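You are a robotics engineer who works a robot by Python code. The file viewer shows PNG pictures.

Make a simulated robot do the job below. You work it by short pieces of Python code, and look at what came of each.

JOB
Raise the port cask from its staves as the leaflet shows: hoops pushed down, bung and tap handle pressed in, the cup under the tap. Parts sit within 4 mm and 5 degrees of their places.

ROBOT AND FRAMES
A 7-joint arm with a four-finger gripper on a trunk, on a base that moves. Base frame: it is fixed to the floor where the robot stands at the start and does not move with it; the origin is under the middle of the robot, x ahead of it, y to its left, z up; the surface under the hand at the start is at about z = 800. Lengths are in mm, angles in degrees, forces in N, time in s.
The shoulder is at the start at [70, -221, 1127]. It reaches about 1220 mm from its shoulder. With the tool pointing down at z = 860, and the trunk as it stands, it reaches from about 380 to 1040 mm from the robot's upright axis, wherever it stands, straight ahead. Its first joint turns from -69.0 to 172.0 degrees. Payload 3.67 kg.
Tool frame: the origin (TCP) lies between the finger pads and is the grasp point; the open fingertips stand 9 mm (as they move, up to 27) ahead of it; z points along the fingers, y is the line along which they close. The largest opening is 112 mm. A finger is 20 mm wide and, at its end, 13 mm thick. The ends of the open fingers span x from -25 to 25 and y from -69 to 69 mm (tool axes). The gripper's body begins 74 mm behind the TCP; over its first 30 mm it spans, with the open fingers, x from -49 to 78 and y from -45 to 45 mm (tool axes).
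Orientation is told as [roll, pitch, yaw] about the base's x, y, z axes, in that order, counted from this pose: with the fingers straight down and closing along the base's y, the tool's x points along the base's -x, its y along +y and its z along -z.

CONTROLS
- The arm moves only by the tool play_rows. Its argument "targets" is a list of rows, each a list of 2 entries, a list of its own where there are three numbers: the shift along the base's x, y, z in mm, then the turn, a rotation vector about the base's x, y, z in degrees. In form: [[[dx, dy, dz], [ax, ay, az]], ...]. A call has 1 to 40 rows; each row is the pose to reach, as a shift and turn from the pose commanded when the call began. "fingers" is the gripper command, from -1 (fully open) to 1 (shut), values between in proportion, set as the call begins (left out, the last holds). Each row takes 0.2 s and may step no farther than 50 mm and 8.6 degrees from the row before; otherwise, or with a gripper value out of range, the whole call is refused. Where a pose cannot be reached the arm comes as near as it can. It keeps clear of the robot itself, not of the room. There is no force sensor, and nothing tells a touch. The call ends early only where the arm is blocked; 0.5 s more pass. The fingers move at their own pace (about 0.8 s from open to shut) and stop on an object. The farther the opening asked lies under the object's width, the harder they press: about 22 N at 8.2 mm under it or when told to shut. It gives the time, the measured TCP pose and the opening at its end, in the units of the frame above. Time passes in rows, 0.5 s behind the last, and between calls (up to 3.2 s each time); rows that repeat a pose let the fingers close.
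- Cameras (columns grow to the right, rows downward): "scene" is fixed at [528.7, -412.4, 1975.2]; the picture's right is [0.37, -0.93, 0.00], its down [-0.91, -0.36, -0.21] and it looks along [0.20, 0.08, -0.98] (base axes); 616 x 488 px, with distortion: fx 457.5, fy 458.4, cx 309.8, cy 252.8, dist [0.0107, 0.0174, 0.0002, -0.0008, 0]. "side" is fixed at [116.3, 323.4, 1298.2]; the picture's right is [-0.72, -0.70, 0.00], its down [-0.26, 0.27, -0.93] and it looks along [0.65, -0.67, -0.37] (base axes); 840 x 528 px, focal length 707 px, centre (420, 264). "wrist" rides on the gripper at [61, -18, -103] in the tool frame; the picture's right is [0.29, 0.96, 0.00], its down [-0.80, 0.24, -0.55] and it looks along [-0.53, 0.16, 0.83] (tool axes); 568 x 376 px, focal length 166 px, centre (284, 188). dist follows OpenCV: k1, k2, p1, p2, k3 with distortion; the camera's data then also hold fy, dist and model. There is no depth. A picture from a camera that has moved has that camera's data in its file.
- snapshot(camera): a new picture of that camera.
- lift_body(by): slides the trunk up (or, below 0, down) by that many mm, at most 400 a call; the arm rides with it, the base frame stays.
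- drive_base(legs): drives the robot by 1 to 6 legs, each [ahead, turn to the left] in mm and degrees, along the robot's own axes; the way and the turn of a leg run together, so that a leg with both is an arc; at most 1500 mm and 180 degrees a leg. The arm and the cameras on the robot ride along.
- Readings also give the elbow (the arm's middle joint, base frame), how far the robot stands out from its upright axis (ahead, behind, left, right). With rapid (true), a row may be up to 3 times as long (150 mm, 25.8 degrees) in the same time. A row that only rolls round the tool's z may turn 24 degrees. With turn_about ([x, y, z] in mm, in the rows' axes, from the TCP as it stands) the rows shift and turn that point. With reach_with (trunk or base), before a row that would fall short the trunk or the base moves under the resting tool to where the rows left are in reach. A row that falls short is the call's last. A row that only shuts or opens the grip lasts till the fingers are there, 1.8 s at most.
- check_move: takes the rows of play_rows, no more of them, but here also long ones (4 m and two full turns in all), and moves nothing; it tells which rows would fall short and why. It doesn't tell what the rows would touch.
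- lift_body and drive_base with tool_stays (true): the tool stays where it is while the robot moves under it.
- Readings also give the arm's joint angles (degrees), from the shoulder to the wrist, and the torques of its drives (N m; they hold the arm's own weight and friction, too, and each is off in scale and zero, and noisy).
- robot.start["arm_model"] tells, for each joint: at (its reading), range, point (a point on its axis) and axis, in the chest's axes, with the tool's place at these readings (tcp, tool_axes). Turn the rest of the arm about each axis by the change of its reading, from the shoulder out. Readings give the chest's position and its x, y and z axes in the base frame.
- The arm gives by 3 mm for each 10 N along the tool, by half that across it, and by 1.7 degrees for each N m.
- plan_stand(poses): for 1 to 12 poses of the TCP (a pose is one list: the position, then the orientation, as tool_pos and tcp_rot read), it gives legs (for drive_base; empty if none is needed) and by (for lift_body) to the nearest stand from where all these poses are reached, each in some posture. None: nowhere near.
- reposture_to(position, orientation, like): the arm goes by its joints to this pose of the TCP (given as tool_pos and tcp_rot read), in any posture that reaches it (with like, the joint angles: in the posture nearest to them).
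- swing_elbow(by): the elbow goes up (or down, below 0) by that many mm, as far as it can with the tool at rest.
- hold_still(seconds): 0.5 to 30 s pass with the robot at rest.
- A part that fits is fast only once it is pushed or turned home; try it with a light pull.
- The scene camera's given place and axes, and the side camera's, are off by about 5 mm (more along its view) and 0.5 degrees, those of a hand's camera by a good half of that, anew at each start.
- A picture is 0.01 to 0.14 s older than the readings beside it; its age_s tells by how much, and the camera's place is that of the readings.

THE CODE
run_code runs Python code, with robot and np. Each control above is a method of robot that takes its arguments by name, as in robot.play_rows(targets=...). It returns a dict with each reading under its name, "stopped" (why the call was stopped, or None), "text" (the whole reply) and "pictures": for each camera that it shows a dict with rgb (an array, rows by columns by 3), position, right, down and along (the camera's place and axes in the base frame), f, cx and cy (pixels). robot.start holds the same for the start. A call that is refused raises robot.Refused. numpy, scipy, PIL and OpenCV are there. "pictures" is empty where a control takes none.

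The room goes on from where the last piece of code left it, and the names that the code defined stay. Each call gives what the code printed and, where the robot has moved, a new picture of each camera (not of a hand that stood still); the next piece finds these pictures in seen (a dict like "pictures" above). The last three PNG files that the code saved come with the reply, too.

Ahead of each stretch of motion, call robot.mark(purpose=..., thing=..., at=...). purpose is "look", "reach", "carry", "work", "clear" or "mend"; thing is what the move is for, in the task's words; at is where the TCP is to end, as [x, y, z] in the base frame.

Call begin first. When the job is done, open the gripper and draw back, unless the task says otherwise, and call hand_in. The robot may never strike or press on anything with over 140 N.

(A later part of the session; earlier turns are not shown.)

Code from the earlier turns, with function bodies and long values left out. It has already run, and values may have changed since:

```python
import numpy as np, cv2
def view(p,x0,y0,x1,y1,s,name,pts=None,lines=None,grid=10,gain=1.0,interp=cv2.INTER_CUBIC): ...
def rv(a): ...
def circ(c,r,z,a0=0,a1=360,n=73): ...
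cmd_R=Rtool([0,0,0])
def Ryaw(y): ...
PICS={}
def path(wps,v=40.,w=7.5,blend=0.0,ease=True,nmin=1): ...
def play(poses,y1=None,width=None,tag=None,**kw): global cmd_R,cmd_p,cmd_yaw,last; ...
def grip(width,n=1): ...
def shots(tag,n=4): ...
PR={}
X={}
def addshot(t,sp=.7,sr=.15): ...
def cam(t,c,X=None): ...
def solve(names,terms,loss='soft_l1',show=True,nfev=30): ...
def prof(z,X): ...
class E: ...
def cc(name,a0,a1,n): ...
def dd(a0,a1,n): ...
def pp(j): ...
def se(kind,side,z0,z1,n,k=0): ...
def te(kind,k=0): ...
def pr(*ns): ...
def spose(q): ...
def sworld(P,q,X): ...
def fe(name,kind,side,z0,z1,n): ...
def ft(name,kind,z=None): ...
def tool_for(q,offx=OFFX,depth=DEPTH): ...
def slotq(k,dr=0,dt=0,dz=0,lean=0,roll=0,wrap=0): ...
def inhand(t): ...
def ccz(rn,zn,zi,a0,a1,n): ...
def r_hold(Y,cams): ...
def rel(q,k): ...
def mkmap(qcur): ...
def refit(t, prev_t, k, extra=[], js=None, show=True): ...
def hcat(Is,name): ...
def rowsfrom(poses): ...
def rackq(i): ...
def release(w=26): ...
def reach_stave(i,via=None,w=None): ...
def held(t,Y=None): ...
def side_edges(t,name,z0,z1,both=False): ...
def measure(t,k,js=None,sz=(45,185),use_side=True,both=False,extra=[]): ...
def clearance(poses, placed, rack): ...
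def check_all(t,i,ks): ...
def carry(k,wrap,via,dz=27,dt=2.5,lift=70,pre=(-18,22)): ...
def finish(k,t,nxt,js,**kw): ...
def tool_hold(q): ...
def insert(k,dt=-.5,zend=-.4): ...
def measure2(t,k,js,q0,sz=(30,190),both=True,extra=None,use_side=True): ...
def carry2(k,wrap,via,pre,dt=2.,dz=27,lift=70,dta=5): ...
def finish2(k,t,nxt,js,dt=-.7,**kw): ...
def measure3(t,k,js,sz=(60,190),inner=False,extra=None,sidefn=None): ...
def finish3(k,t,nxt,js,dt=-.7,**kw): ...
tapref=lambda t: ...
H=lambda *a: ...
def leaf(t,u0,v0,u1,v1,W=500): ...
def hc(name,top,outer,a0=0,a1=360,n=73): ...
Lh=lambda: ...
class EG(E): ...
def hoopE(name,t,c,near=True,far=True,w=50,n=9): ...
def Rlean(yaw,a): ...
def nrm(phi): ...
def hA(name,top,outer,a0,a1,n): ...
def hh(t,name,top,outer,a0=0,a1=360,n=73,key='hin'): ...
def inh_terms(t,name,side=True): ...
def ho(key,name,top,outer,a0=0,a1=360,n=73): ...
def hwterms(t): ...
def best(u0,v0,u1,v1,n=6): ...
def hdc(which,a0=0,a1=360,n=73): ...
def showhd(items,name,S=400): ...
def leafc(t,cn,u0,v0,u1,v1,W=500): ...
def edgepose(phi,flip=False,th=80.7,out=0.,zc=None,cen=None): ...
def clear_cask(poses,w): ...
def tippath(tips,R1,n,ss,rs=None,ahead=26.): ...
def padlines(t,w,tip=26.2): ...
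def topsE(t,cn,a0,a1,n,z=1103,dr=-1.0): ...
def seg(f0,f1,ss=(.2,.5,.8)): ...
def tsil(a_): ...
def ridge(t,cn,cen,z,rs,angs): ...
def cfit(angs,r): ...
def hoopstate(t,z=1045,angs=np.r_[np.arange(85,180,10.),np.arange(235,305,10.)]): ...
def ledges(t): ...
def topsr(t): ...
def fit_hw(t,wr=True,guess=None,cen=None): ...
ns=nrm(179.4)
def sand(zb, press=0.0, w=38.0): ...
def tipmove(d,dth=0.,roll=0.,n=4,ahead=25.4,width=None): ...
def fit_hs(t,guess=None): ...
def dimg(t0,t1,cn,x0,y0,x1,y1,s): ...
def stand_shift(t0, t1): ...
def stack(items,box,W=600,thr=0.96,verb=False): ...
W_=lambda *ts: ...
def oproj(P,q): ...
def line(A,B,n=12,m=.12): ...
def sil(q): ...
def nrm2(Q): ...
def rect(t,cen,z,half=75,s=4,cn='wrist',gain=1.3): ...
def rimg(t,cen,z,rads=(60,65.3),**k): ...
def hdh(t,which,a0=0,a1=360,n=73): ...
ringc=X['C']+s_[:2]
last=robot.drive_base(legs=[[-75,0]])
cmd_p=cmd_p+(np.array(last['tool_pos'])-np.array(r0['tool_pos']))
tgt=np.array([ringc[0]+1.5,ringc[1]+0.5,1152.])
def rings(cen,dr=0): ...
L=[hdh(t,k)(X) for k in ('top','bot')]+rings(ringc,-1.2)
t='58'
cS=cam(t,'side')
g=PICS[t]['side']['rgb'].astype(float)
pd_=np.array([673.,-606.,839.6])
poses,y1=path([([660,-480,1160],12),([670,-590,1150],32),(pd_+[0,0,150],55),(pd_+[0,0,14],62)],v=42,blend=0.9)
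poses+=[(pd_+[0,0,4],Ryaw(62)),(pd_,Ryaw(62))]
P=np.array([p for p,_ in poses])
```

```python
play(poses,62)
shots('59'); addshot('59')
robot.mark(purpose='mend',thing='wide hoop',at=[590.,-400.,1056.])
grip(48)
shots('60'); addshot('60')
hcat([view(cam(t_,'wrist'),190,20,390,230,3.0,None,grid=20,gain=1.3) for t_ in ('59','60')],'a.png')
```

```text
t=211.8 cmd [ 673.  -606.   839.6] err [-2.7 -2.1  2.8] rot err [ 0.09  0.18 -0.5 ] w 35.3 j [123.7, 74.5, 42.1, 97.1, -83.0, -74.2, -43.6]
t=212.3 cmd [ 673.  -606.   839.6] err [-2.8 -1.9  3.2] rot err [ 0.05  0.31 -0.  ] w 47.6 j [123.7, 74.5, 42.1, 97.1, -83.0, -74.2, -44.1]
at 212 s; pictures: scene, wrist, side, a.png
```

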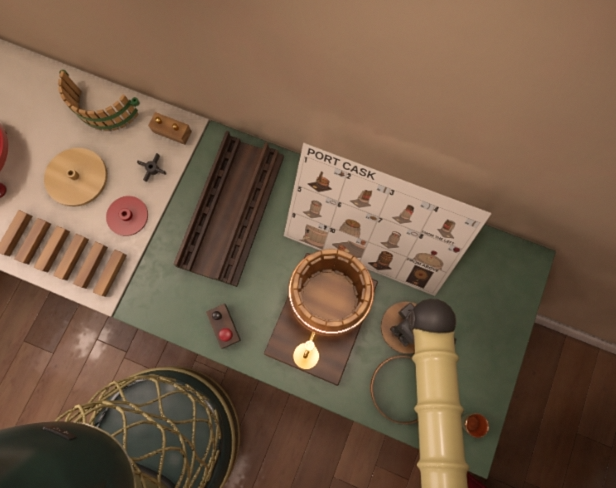

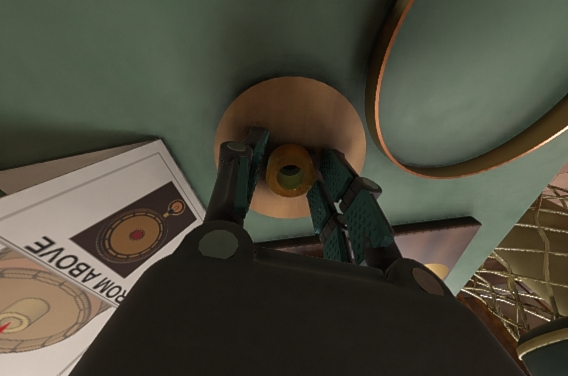

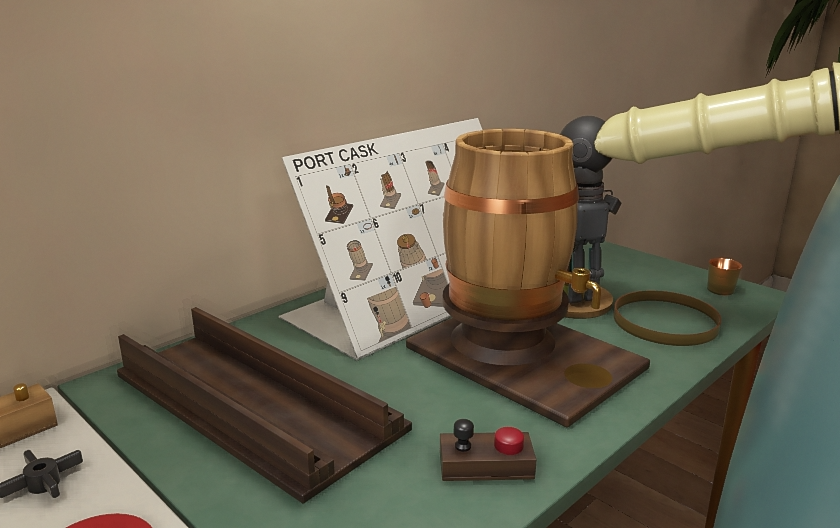

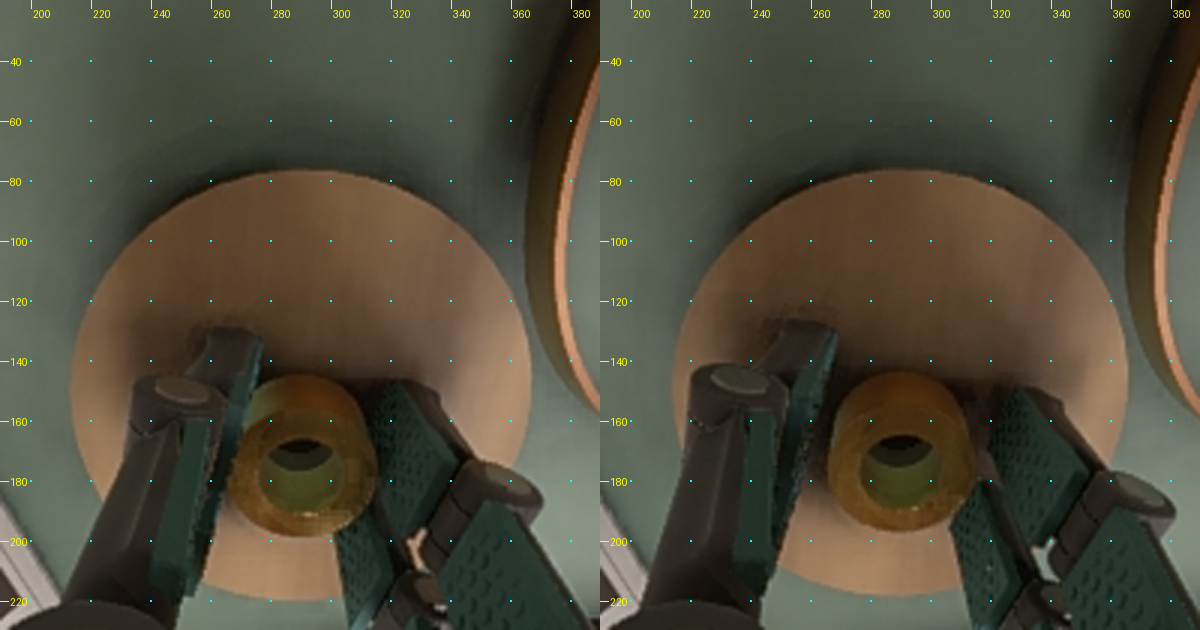

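```python
WS=44.
def rcorner(zb): return prof(np.array([zb+8.])-X['zf'][0],X)[0]+X['stv'][1]+2.5+1.35
def sand2(zb,gap,lean,below=3.5,w=WS):
    R=Rlean(89.4,lean); q=np.array([*X['C'],zb])+ns*(rcorner(zb)+gap)
    return q-R[:,1]*w/2-R[:,2]*(26.6-below)+OFF,R
OFF=np.array([2.0,1.5,-1.0])
ps,Rs=sand2(1033.2,3.5,0.); print(ps,rcorner(1036))
poses,y1=path([([671,-604,900],62),([655,-585,1080],70),([625,-530,1168],78),(np.r_[ps[:2]+[3,-12],1165],89.4),(np.r_[ps[:2]+[2,0],1138],89.4)],v=42,blend=0.7)
poses+=[(np.r_[ps[:2]+[dx,0],z_],Rs) for dx,z_ in ((2,1125),(1.5,1103),(0.5,1080),(0,1063))]+[(ps,Rs)]
print(clear_cask(poses,44)); print(robot.check_move(targets=rowsfrom(poses))['text'])
robot.mark(purpose='mend',thing='wide hoop',at=[float(v) for v in ps])
play(poses,y1,width=WS+0.01)
shots('61'); addshot('61'); print(last['joint torques'])
L=padlines('61',last['width'],26.6)
I1=fit_hs('61',guess=[1030,0,2])
hcat([view(cam('61','side'),520,100,630,230,6,None,lines=L,grid=10,gain=1.2),leaf('60',0.76,0.42,0.99,0.99,W=430)],'a.png')
```

```text
[ 587.99 -398.19 1055.3 ] 88.38999434057793
[58. 51. 47. 49. 54. 54. 67. 61. 49. 47. 38. 37. 36. 22.  9.  0.  0.  0.  0.  0.]
every row is in reach
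t=216.7 cmd [ 588.  -398.2 1055.3] err [-2.3 -0.8  1.8] rot err [-0.  -0.1 -0.1] w 43.6 j [139.2, 71.1, 52.0, 119.5, -72.9, -91.3, -45.8]
[28.42, -16.01, 17.82, -6.3, -0.29, 0.16, -0.07]
61 hw [ 658.11 -400.74 1030.11    0.32    1.88] z at 0,45,.. [1027.3 1028.5 1030.6 1032.5 1032.9 1031.8 1029.6 1027.8]
at 217 s; pictures: scene, wrist, side, a.png
```

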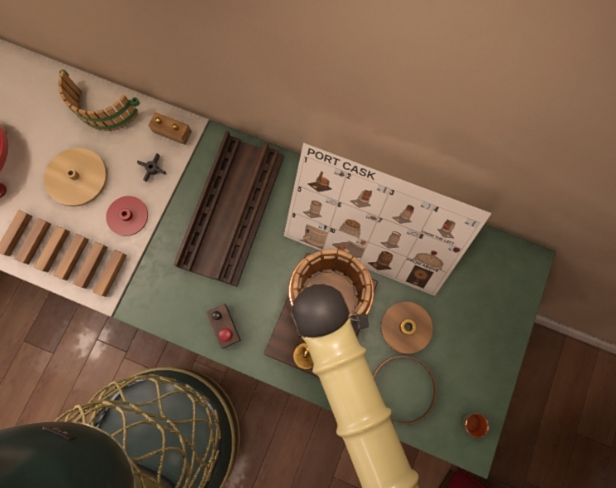

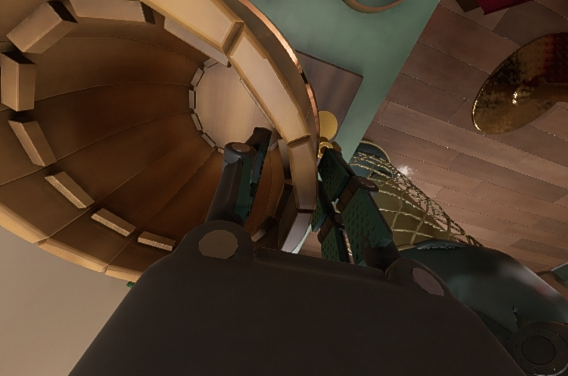

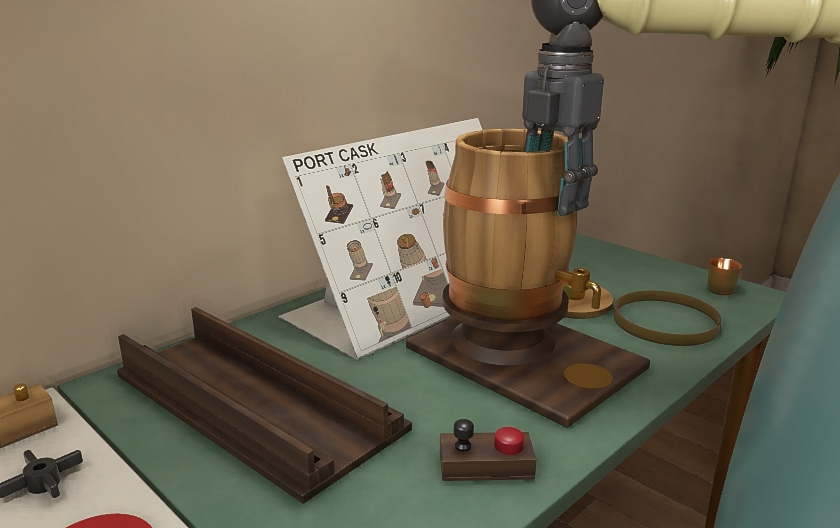

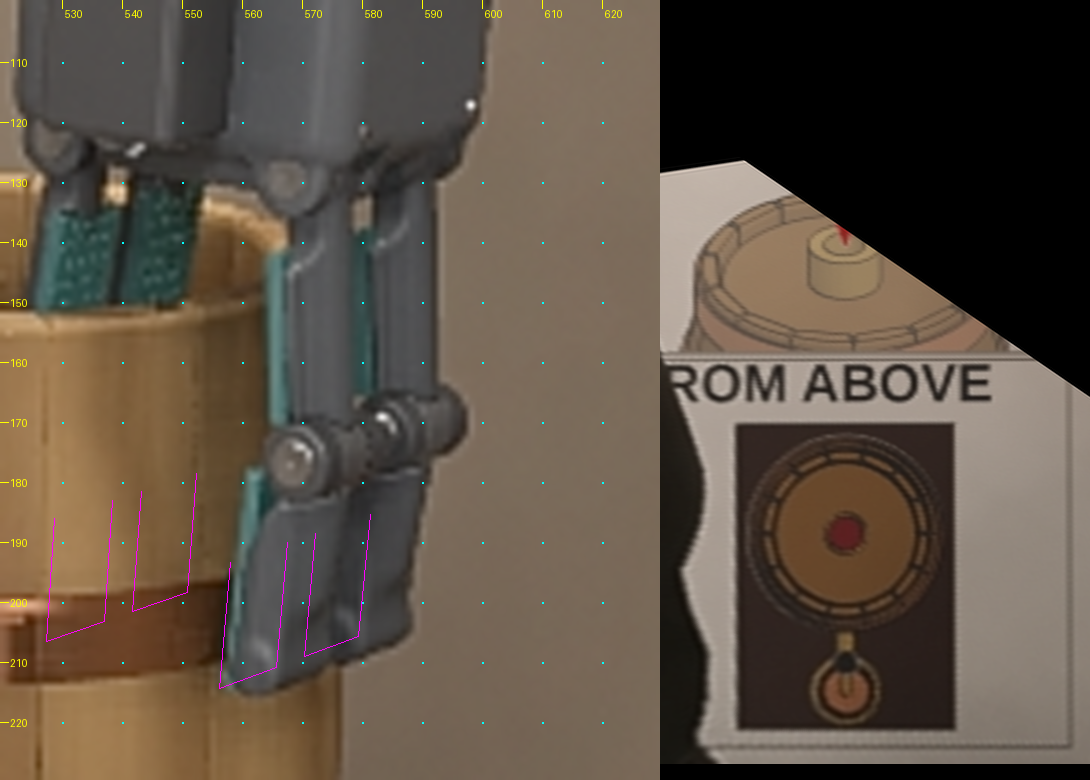

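```python
def padmove(d,dlean=0.,n=4,piv=None):
    piv=np.array([0,WS/2,23.3]) if piv is None else piv
    t0=cmd_p+cmd_R@piv; Ra=cmd_R.copy(); o=[]
    for i in range(1,n+1):
        s_=i/n; s_=s_*s_*(3-2*s_)*.5+s_*.5
        R=Ra@rv([-dlean*s_,0,0]); o.append((t0+np.array(d)*s_-R@piv,R))
    r=play(o); print('torques',r['joint torques'],'rot',r['tcp_rot'],'F~',round((r['width']-w0)*5.4,1)); return r
w0=last['width']
robot.mark(purpose='mend',thing='wide hoop',at=[float(v) for v in cmd_p-ns*7])
padmove(-ns*6.8+[0,0,-0.3],dlean=-6,n=4)
shots('62'); addshot('62')
hcat([fit_hs('62',guess=[1032,0,1]),dimg('61','62','side',400,110,660,430,2.3)],'a.png'); stand_shift('61','62')
```

```text
t=217.6 cmd [ 592.2 -398.2 1057.2] err [-5.9 -3.4  1.6] rot err [ 0.21  0.6  -0.1 ] w 45.7 j [140.3, 73.1, 52.2, 121.8, -76.8, -88.7, -44.9]
torques [28.12, -18.13, 18.5, -9.58, -1.85, 2.32, -0.19] rot [-5.4, -0.2, 89.3] F~ 11.3
62 hw [ 658.24 -400.44 1032.47    0.28    0.3 ] z at 0,45,.. [1032.  1032.4 1032.9 1033.1 1032.9 1032.5 1032.1 1031.8]
side [511.4, -399.5, 815.8] 0.988 [ 0.02 -0.01] [ 0.   -0.05]
side [511, -399.5, 925] 1.0 [-0.01  0.01] [-0.01  0.03]
side [754, -305, 810] 1.0 [-0.    0.01] [-0.02  0.03]
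scene [470, -305, 815] 0.904 [0.43 0.27] [-0.2  -1.24]
at 218 s; pictures: scene, wrist, side, a.png
```

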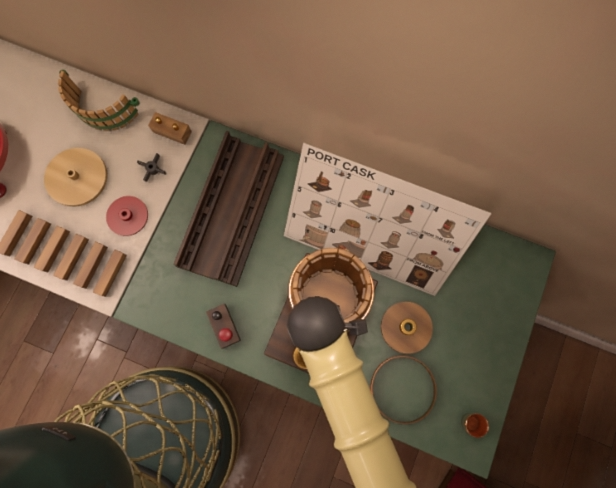

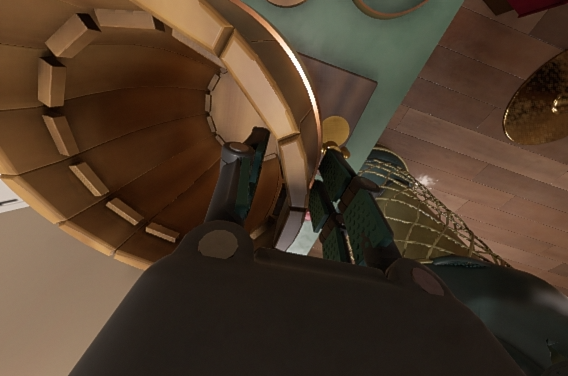

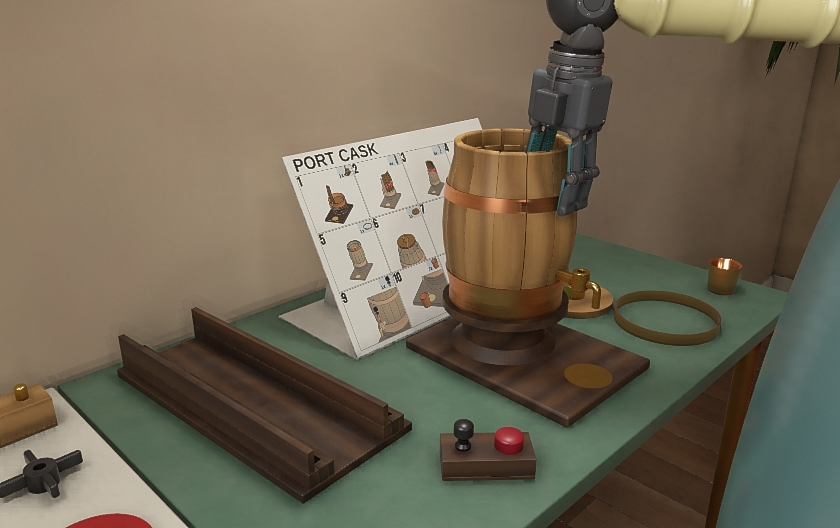

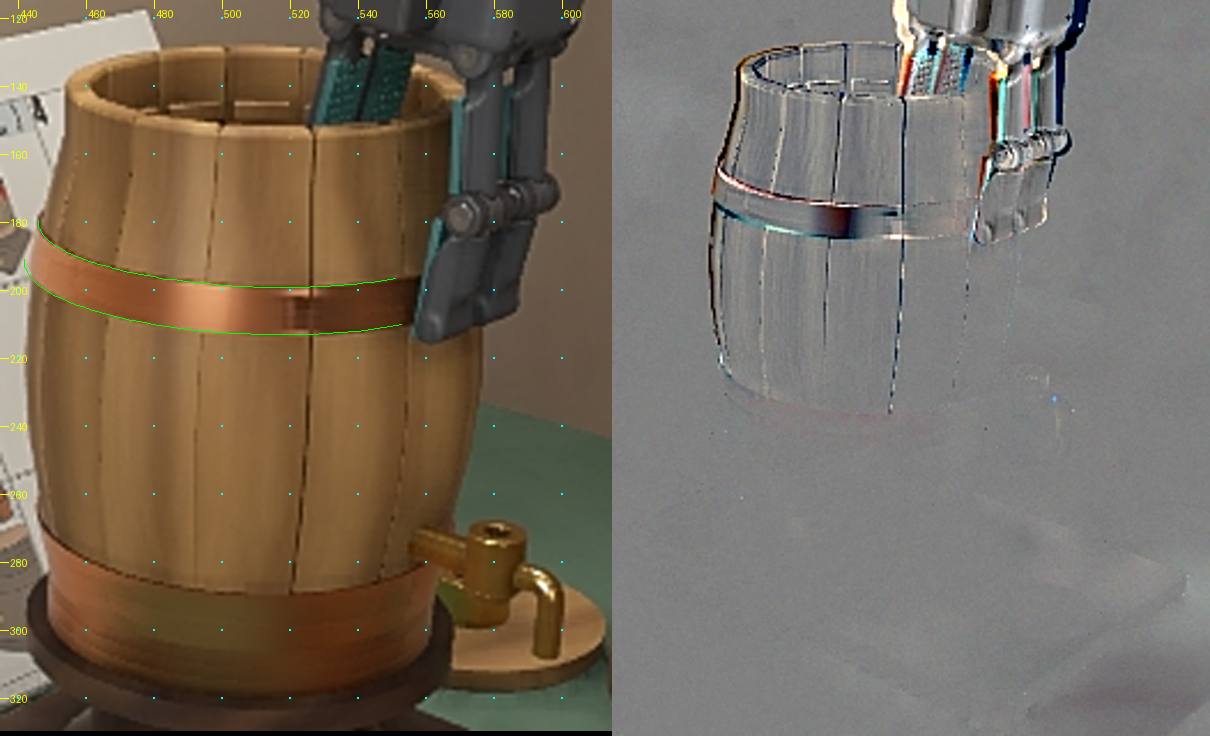

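```python
d=-ns*(rcorner(1033)-rcorner(1045)-0.2)+[0,0.3,12.5]; print(d)
robot.mark(purpose='mend',thing='wide hoop',at=[float(v) for v in cmd_p+d])
padmove(d,dlean=-1,n=4)
shots('63'); addshot('63')
I1=fit_hs('63',guess=[1041,0,0.5]); stand_shift('62','63')
hcat([I1,view(cam('63','side'),520,130,620,230,6,None,grid=10,gain=1.2)],'a.png')
```

```text
[ 2.02  0.28 12.5 ]
t=218.8 cmd [ 593.8 -398.  1070. ] err [-5.  -3.6  0.9] rot err [-0.1  0.3 -0.2] w 46.2 j [139.6, 73.5, 54.4, 121.8, -77.4, -89.3, -44.6]
torques [28.9, -17.98, 18.64, -10.48, -2.57, 2.84, -0.09] rot [-6.7, 0.1, 89.2] F~ 14.0
63 hw [ 659.95 -400.31 1038.86   -0.64    3.64] z at 0,45,.. [1033.4 1034.3 1037.9 1042.  1044.3 1043.4 1039.8 1035.7]
side [511.4, -399.5, 815.8] 0.938 [-0.56 -0.36] [ 1.   -0.26]
side [511, -399.5, 925] 0.948 [-0.42 -0.05] [0.45 0.25]
side [754, -305, 810] 0.999 [-0.07  0.01] [0.04 0.1 ]
scene [470, -305, 815] 0.948 [ 0.43 -0.14] [ 0.7  -0.85]
at 219 s; pictures: scene, wrist, side, a.png
```

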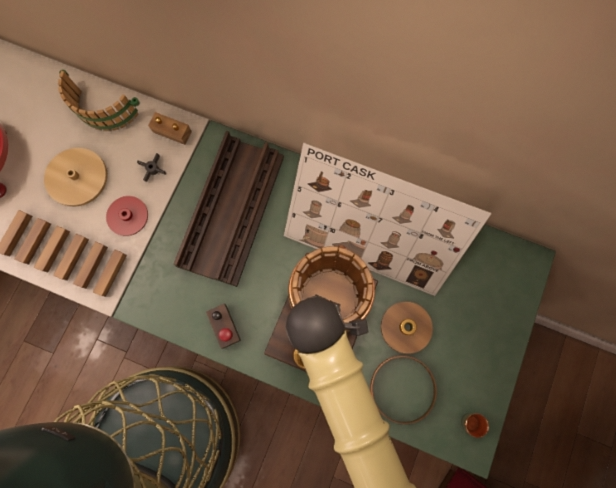

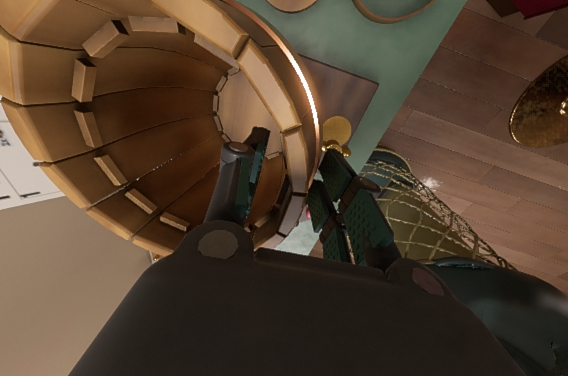

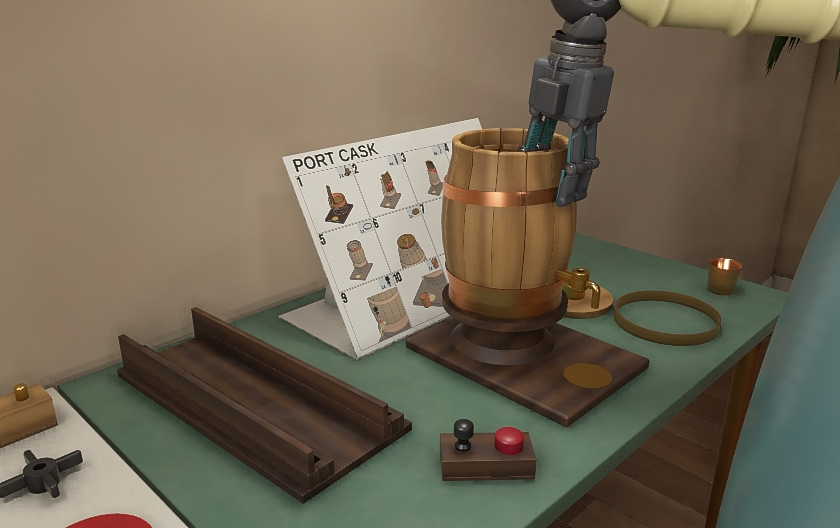

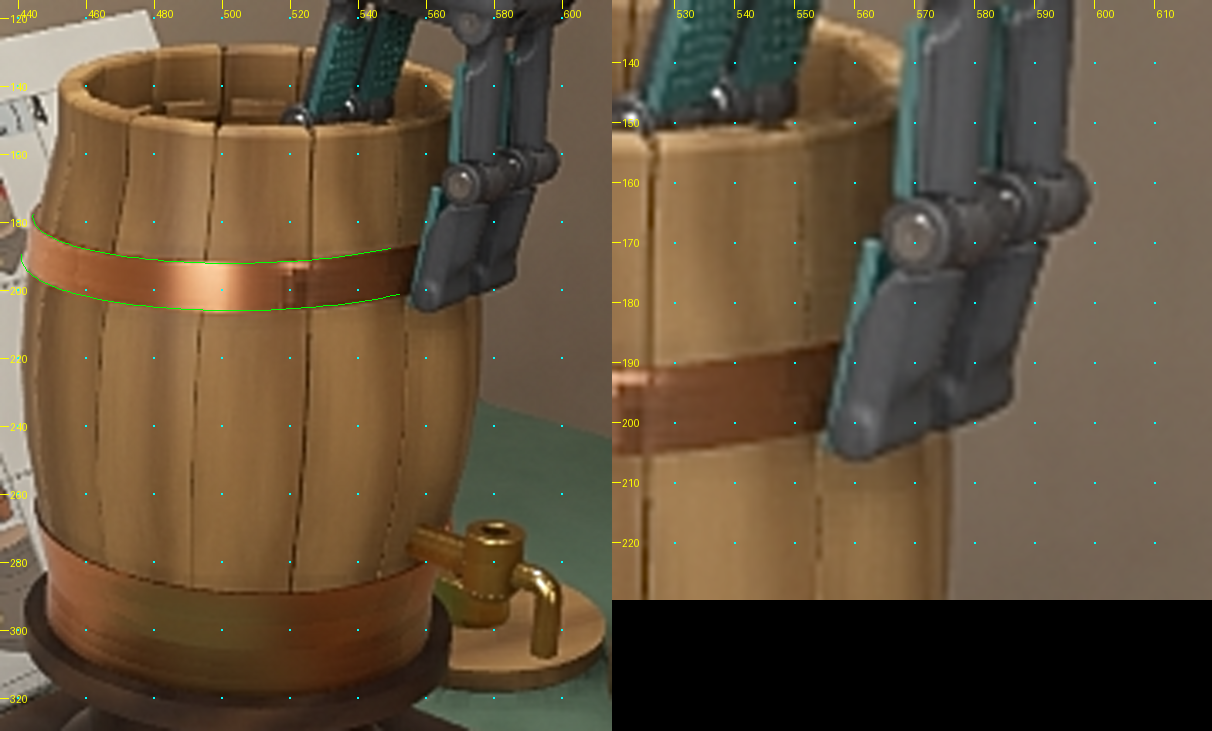

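```python
X['C']=X['C']+[0.6,0.0]
d=-ns*3.2+[0,0.2,18.0]
robot.mark(purpose='mend',thing='wide hoop',at=[float(v) for v in cmd_p+d])
padmove(d,dlean=0,n=5)
shots('64'); addshot('64')
X['hw'][2:]=[1056,-0.6,3.6]
def fit_hs(t,guess=None,dx=.8):
    if guess is not None: X['hw'][2:]=guess
    X['hw'][:2]=X['C']+[dx,0]
    PR['hw']=(np.array([*X['hw'][:2],1033,0,0]),np.array([1.,1.,30,5,5.]))
    terms=[E(t,'side',ho('hw','hb',1,0,48,158,24),0.4,5),E(t,'side',ho('hw','hb',0,1,46,158,24),0.4,5),
           EG(t,'scene',ho('hw','hb',0,1,85,135,10)),EG(t,'scene',ho('hw','hb',0,1,280,300,4))]
    for rng in (4,2,1.5):
        for t_ in terms: t_.find(rng)
        solve(['hw'],terms,show=False)
    print(t,'hw',X['hw'].round(2),'z at 0,45,..',ho('hw','hb',0,0,0,315,8)(X)[:,2].round(1))
    return view(cam(t,'side'),435,115,615,330,3.4,None,lines=[ho('hw','hb',1,0,40,165)(X),ho('hw','hb',0,1,40,165)(X)],grid=20)
I1=fit_hs('64',dx=5); stand_shift('63','64')
hcat([I1,view(cam('64','side'),520,110,620,210,6,None,grid=10,gain=1.2)],'a.png')
```

```text
t=220.1 cmd [ 597.  -397.8 1088. ] err [-3.7 -3.   2.3] rot err [-0.1  0.3 -0.2] w 45.2 j [140.6, 72.6, 54.9, 120.6, -76.0, -90.4, -45.0]
torques [28.76, -17.55, 18.6, -10.46, -2.2, 2.53, -0.23] rot [-6.7, 0.1, 89.2] F~ 8.6
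64 hw [ 662.62 -400.75 1053.47   -0.66    6.23] z at 0,45,.. [1044.1 1046.1 1052.5 1059.4 1062.8 1060.8 1054.5 1047.6]
side [511.4, -399.5, 815.8] 0.997 [-0.05 -0.05] [ 0.11 -0.07]
side [511, -399.5, 925] 0.999 [-0.   -0.01] [ 0.01 -0.02]
side [754, -305, 810] 1.0 [-0.   -0.01] [ 0.03 -0.03]
scene [470, -305, 815] 0.993 [ 0.06 -0.11] [ 0.29 -0.02]
scene [470, -495, 815] 0.835 [ 0.78 -1.24] [ 3.39 -0.72]
at 220 s; pictures: scene, wrist, side, a.png
```

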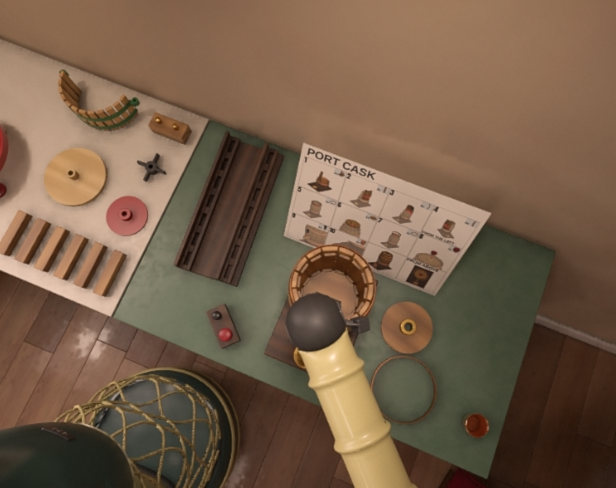

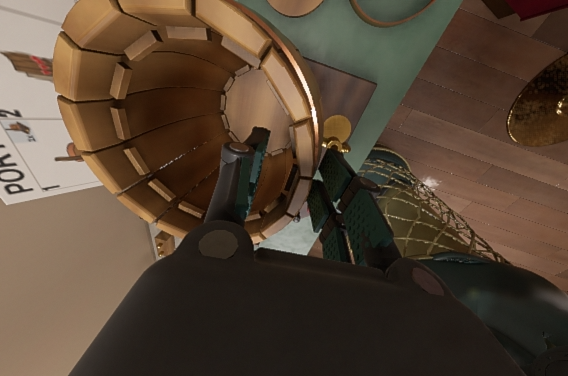

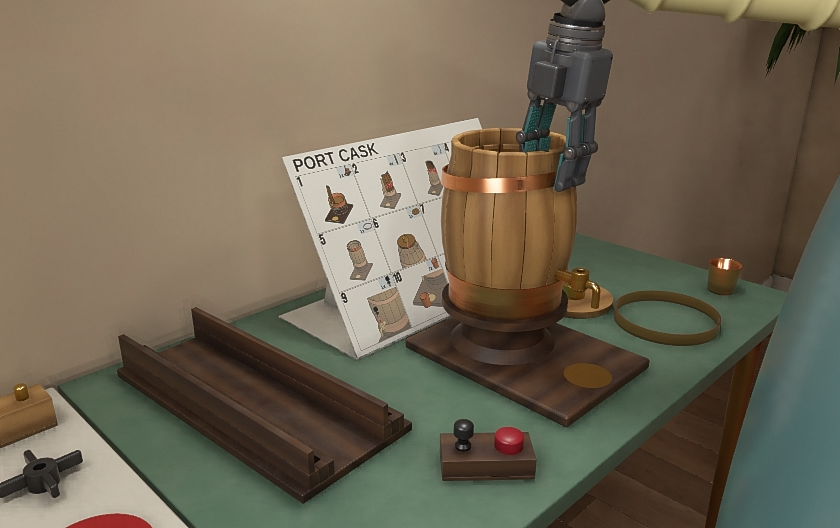

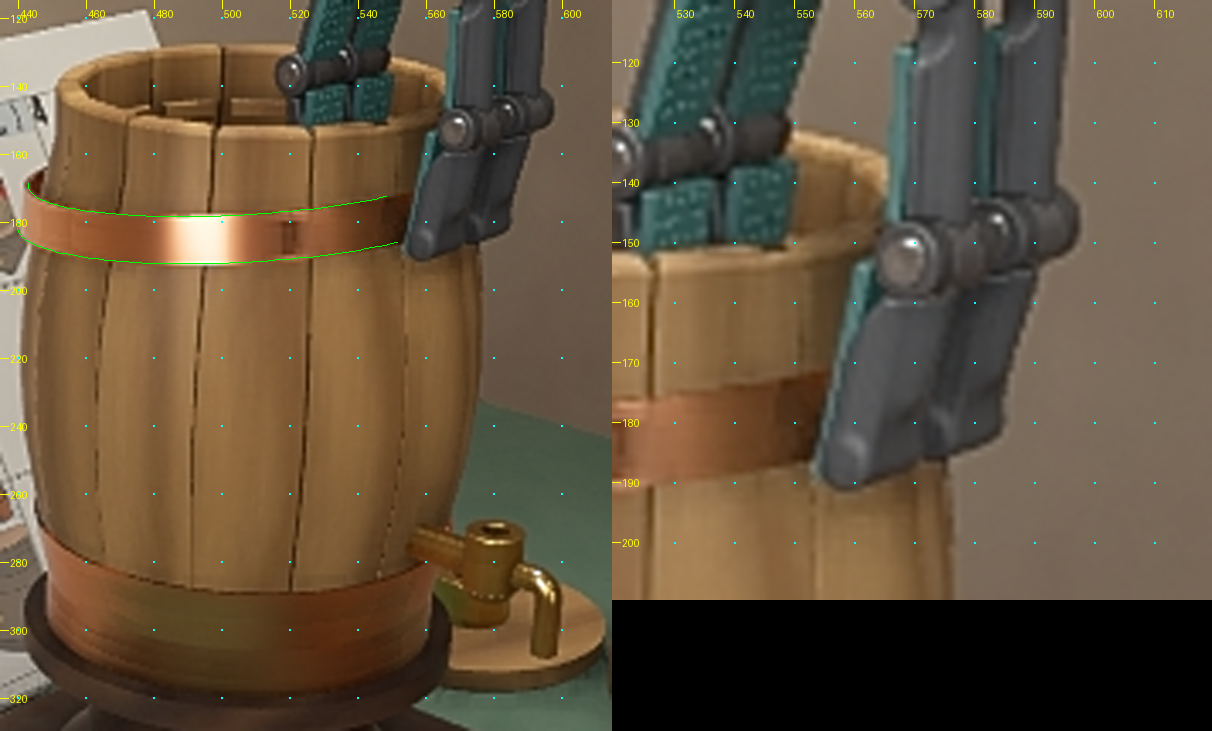

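```python
robot.mark(purpose='work',thing='wide hoop',at=[597.,-398.,1056.])
padmove([-0.2,0,-0.5],dlean=15.5,n=7,piv=np.array([0,22.6,23.5]))
shots('65'); addshot('65')
I1=fit_hs('65',dx=5); stand_shift('64','65')
hcat([I1,view(cam('65','side'),520,110,620,210,6,None,grid=10,gain=1.2)],'a.png')
```

```text
t=222.0 cmd [ 603.1 -397.9 1081.3] err [-4.1 -2.6  3.1] rot err [ 0.21  0.6  -0.5 ] w 45.2 j [137.5, 66.0, 52.8, 112.2, -64.8, -97.1, -48.3]
torques [31.39, -15.13, 17.61, -10.1, -1.66, 1.72, -0.21] rot [9.1, -0.2, 88.9] F~ 8.6
65 hw [ 664.98 -400.36 1057.63    0.13    3.48] z at 0,45,.. [1052.4 1054.1 1057.8 1061.5 1062.9 1061.2 1057.4 1053.8]
side [511.4, -399.5, 815.8] 0.774 [0.12 0.28] [-0.49  0.48]
side [511, -399.5, 925] 0.999 [0.01 0.01] [-0.02  0.01]
side [754, -305, 810] 1.0 [-0.01 -0.01] [ 0.02 -0.  ]
scene [470, -305, 815] 0.717 [-0.43 -0.58] [0.89 1.54]
at 222 s; pictures: scene, wrist, side, a.png
```

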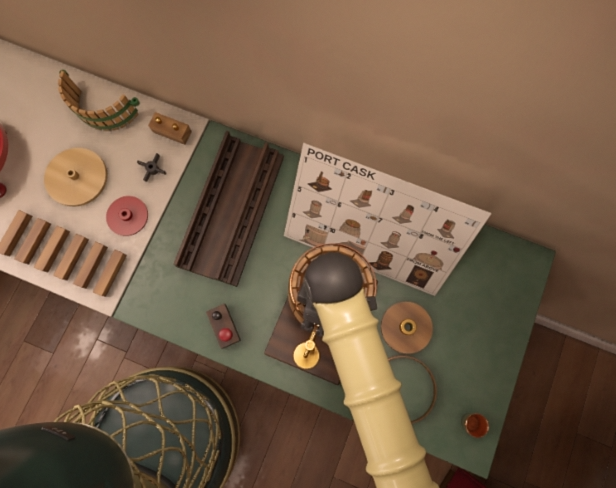

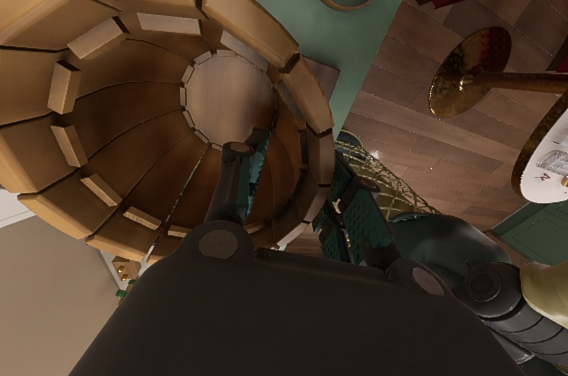

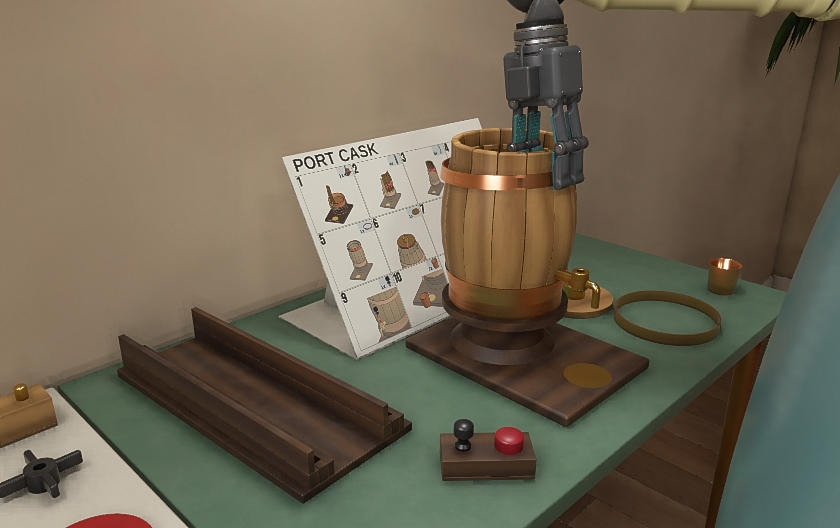

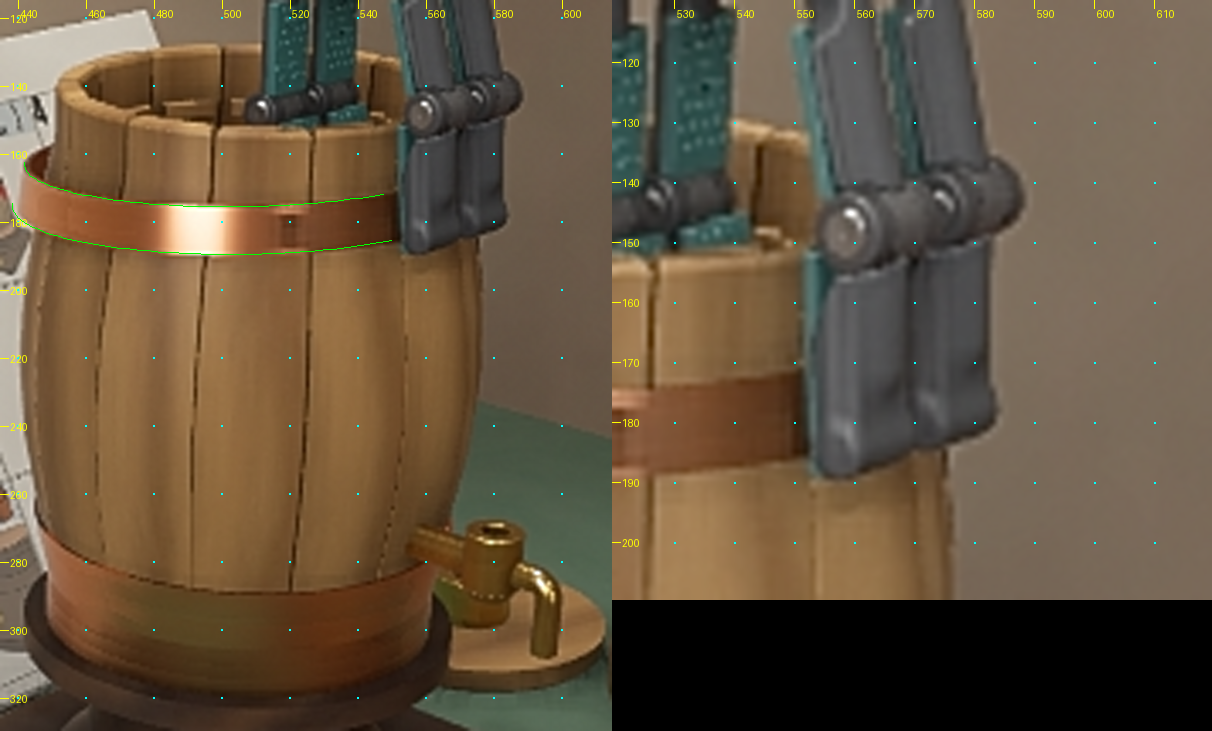

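```python
d=ns*3.9+[0,0,-19.5]
robot.mark(purpose='work',thing='wide hoop',at=[float(v) for v in cmd_p+d])
padmove(d,n=6)
shots('66'); addshot('66')
I1=fit_hs('66',guess=[1040,0,2.5],dx=2); stand_shift('65','66')
hcat([I1,view(cam('66','side'),520,120,620,220,6,None,grid=10,gain=1.2)],'a.png')
```

```text
t=223.5 cmd [ 599.2 -397.8 1061.8] err [-3.9 -4.8  4. ] rot err [ 0.21  0.5  -0.4 ] w 45.4 j [136.5, 67.0, 52.7, 113.5, -66.1, -96.2, -47.9]
torques [30.07, -15.08, 16.93, -8.19, -1.22, 1.62, -0.25] rot [9.0, -0.2, 89.0] F~ 9.7
66 hw [ 660.47 -400.3  1038.42   -1.18    4.08] z at 0,45,.. [1032.3 1032.8 1036.6 1041.5 1044.5 1044.  1040.2 1035.3]
side [511.4, -399.5, 815.8] 0.999 [0.03 0.01] [-0.04 -0.01]
side [511, -399.5, 925] 1.0 [-0.   -0.01] [ 0.02 -0.02]
side [754, -305, 810] 0.999 [0.   0.02] [-0.03  0.03]
scene [470, -305, 815] 0.998 [-0.   -0.03] [0.05 0.03]
scene [470, -495, 815] 0.993 [-1.51 -0.22] [-0.9   3.59]
at 224 s; pictures: scene, wrist, side, a.png
```

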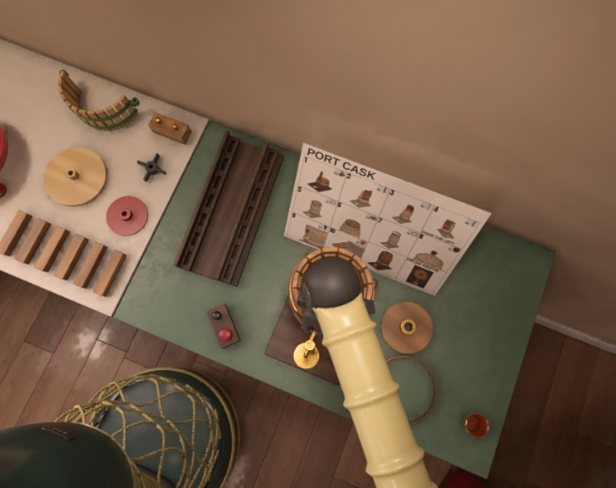

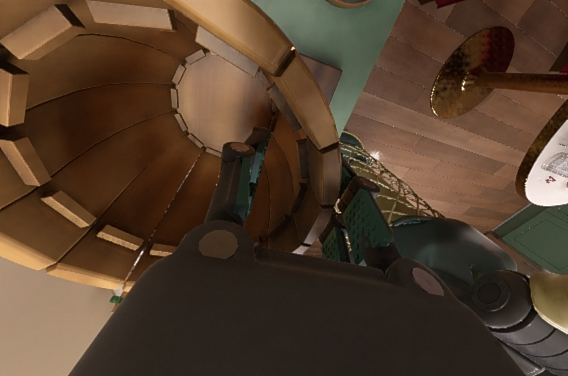

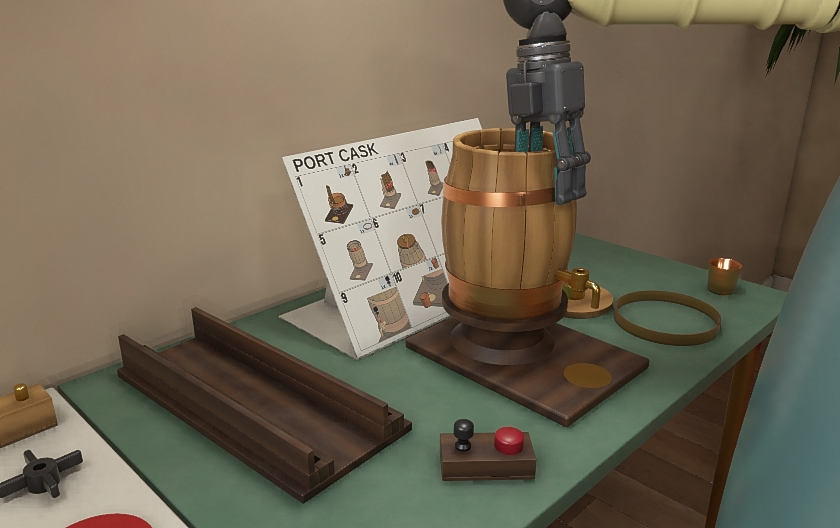

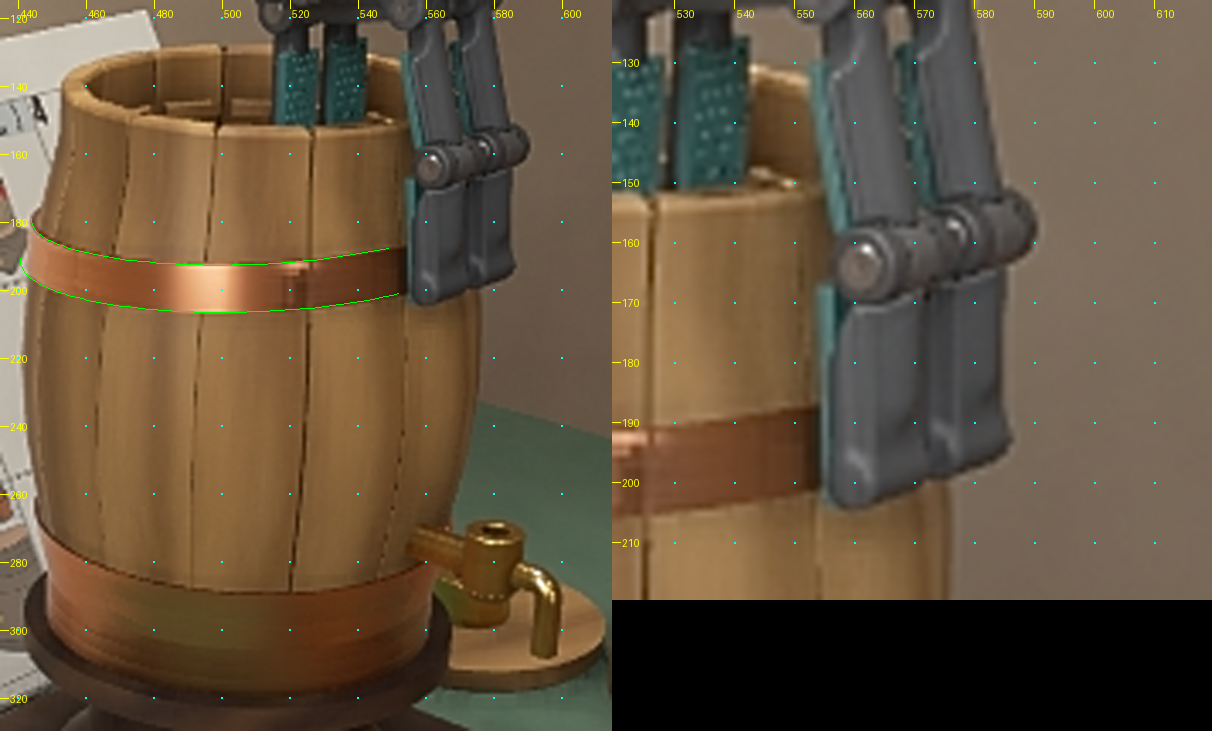

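```python
d=ns*0.5+[0,0.6,-6.5]
robot.mark(purpose='work',thing='wide hoop',at=[float(v) for v in cmd_p+d])
padmove(d,n=4)
shots('67'); addshot('67')
I1=fit_hs('67',guess=[1037,0,1],dx=1); stand_shift('66','67')
hcat([I1,view(cam('67','side'),520,120,620,220,6,None,grid=10,gain=1.2)],'a.png')
```

```text
t=224.6 cmd [ 598.7 -397.2 1055.3] err [-3.2 -2.8  3.7] rot err [ 0.21  0.6  -0.4 ] w 45.5 j [136.1, 66.9, 52.4, 113.7, -66.4, -95.7, -47.8]
torques [29.87, -15.83, 17.39, -9.43, -1.48, 2.2, -0.14] rot [9.1, -0.2, 89.0] F~ 10.3
67 hw [ 659.94 -400.18 1039.09   -0.96    0.01] z at 0,45,.. [1039.1 1038.1 1037.6 1038.1 1039.1 1040.1 1040.5 1040.1]
side [511.4, -399.5, 815.8] 0.999 [-0.01 -0.03] [ 0.04 -0.05]
side [511, -399.5, 925] 0.999 [-0.   -0.01] [ 0.02 -0.03]
side [754, -305, 810] 1.0 [-0.    0.01] [-0.02  0.02]
scene [470, -305, 815] 0.998 [0.   0.05] [-0.11 -0.06]
scene [470, -495, 815] 0.989 [-0.09  0.34] [-0.82 -0.08]
at 225 s; pictures: scene, wrist, side, a.png
```

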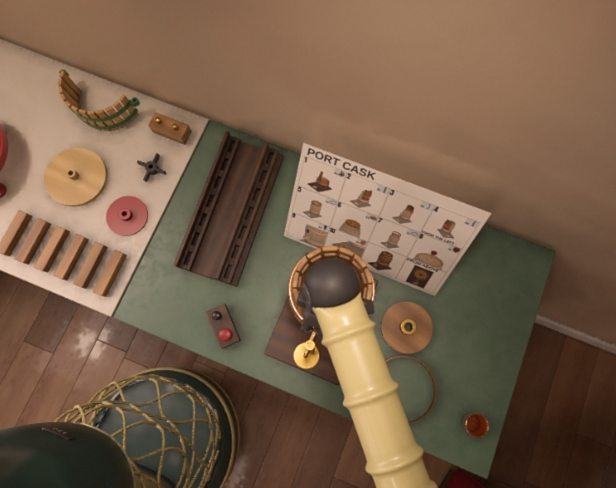

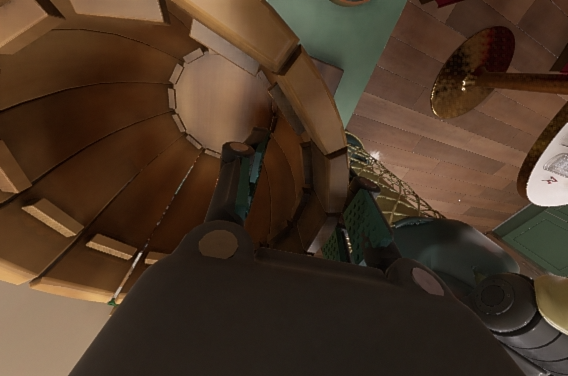

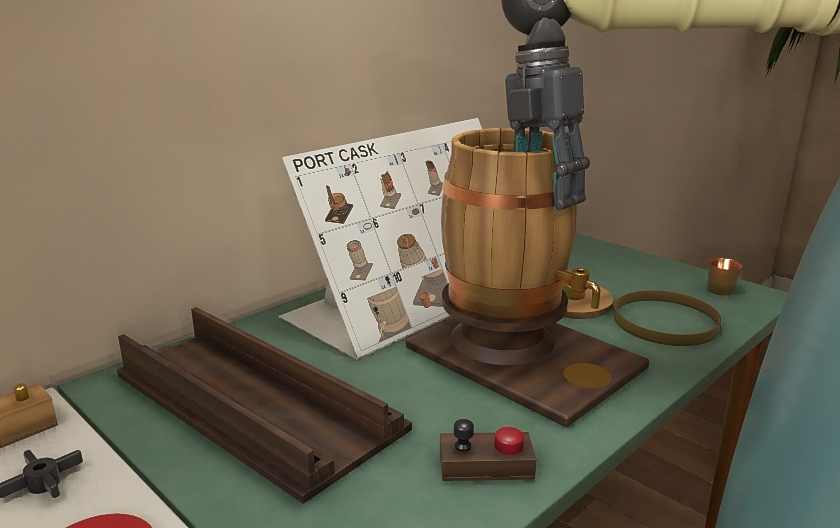

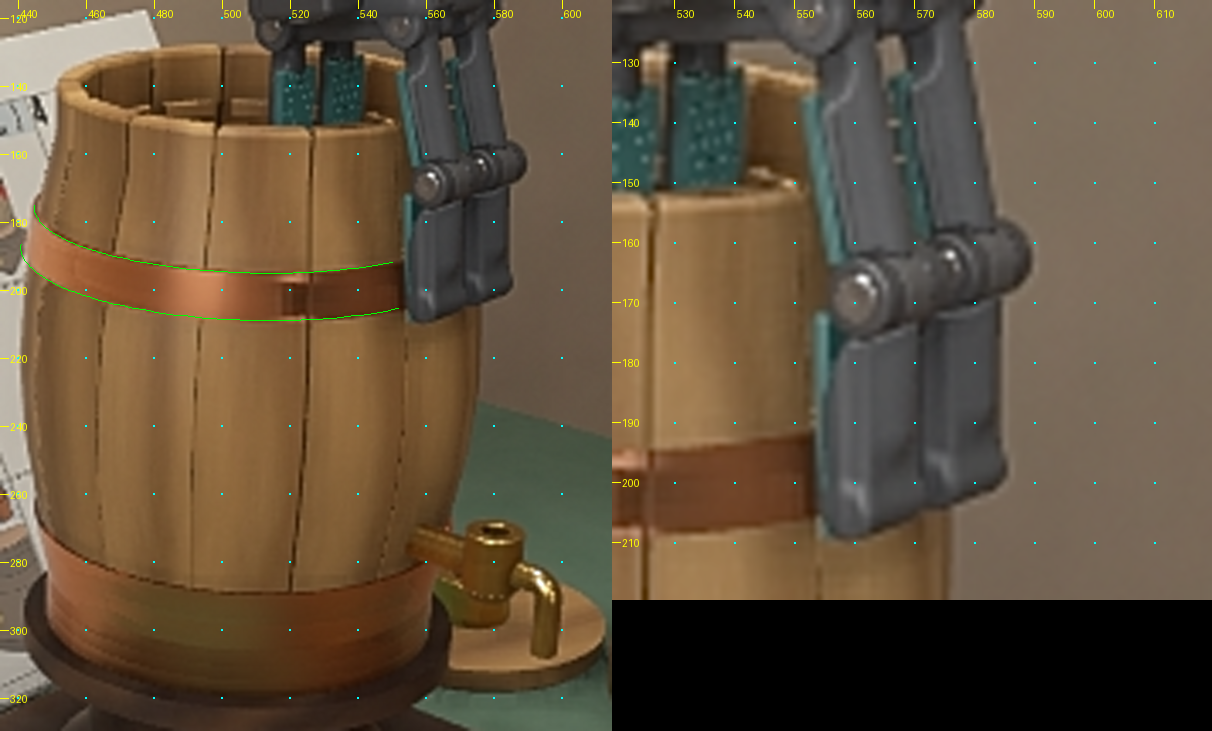

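```python
d=ns*0.8+[0,0.3,-6.5]
robot.mark(purpose='work',thing='wide hoop',at=[float(v) for v in cmd_p+d])
padmove(d,n=6)
shots('68'); addshot('68')
I1=fit_hs('68',guess=[1034.5,0,0],dx=1); stand_shift('67','68')
hcat([I1,view(cam('68','side'),520,120,620,220,6,None,grid=10,gain=1.2)],'a.png')
```

```text
t=226.0 cmd [ 597.9 -396.9 1048.8] err [-4.3 -2.9  3.7] rot err [ 0.21  0.6  -0.4 ] w 45.5 j [135.9, 67.1, 52.1, 114.1, -66.8, -95.1, -47.7]
torques [29.78, -14.73, 17.57, -8.25, -1.59, 2.08, -0.19] rot [9.1, -0.2, 89.0] F~ 10.3
68 hw [ 660.01 -399.89 1031.41    0.27    0.11] z at 0,45,.. [1031.2 1031.6 1031.8 1031.8 1031.6 1031.2 1031.  1031. ]
side [511.4, -399.5, 815.8] 0.999 [-0.04 -0.01] [0.05 0.01]
side [511, -399.5, 925] 0.998 [ 0.03 -0.01] [-0.01 -0.05]
side [754, -305, 810] 1.0 [-0.03 -0.  ] [0.03 0.02]
scene [470, -305, 815] 0.998 [ 0.03 -0.03] [ 0.08 -0.04]
scene [470, -495, 815] 0.998 [-0.73 -0.18] [-0.26  1.79]
at 226 s; pictures: scene, wrist, side, a.png
```

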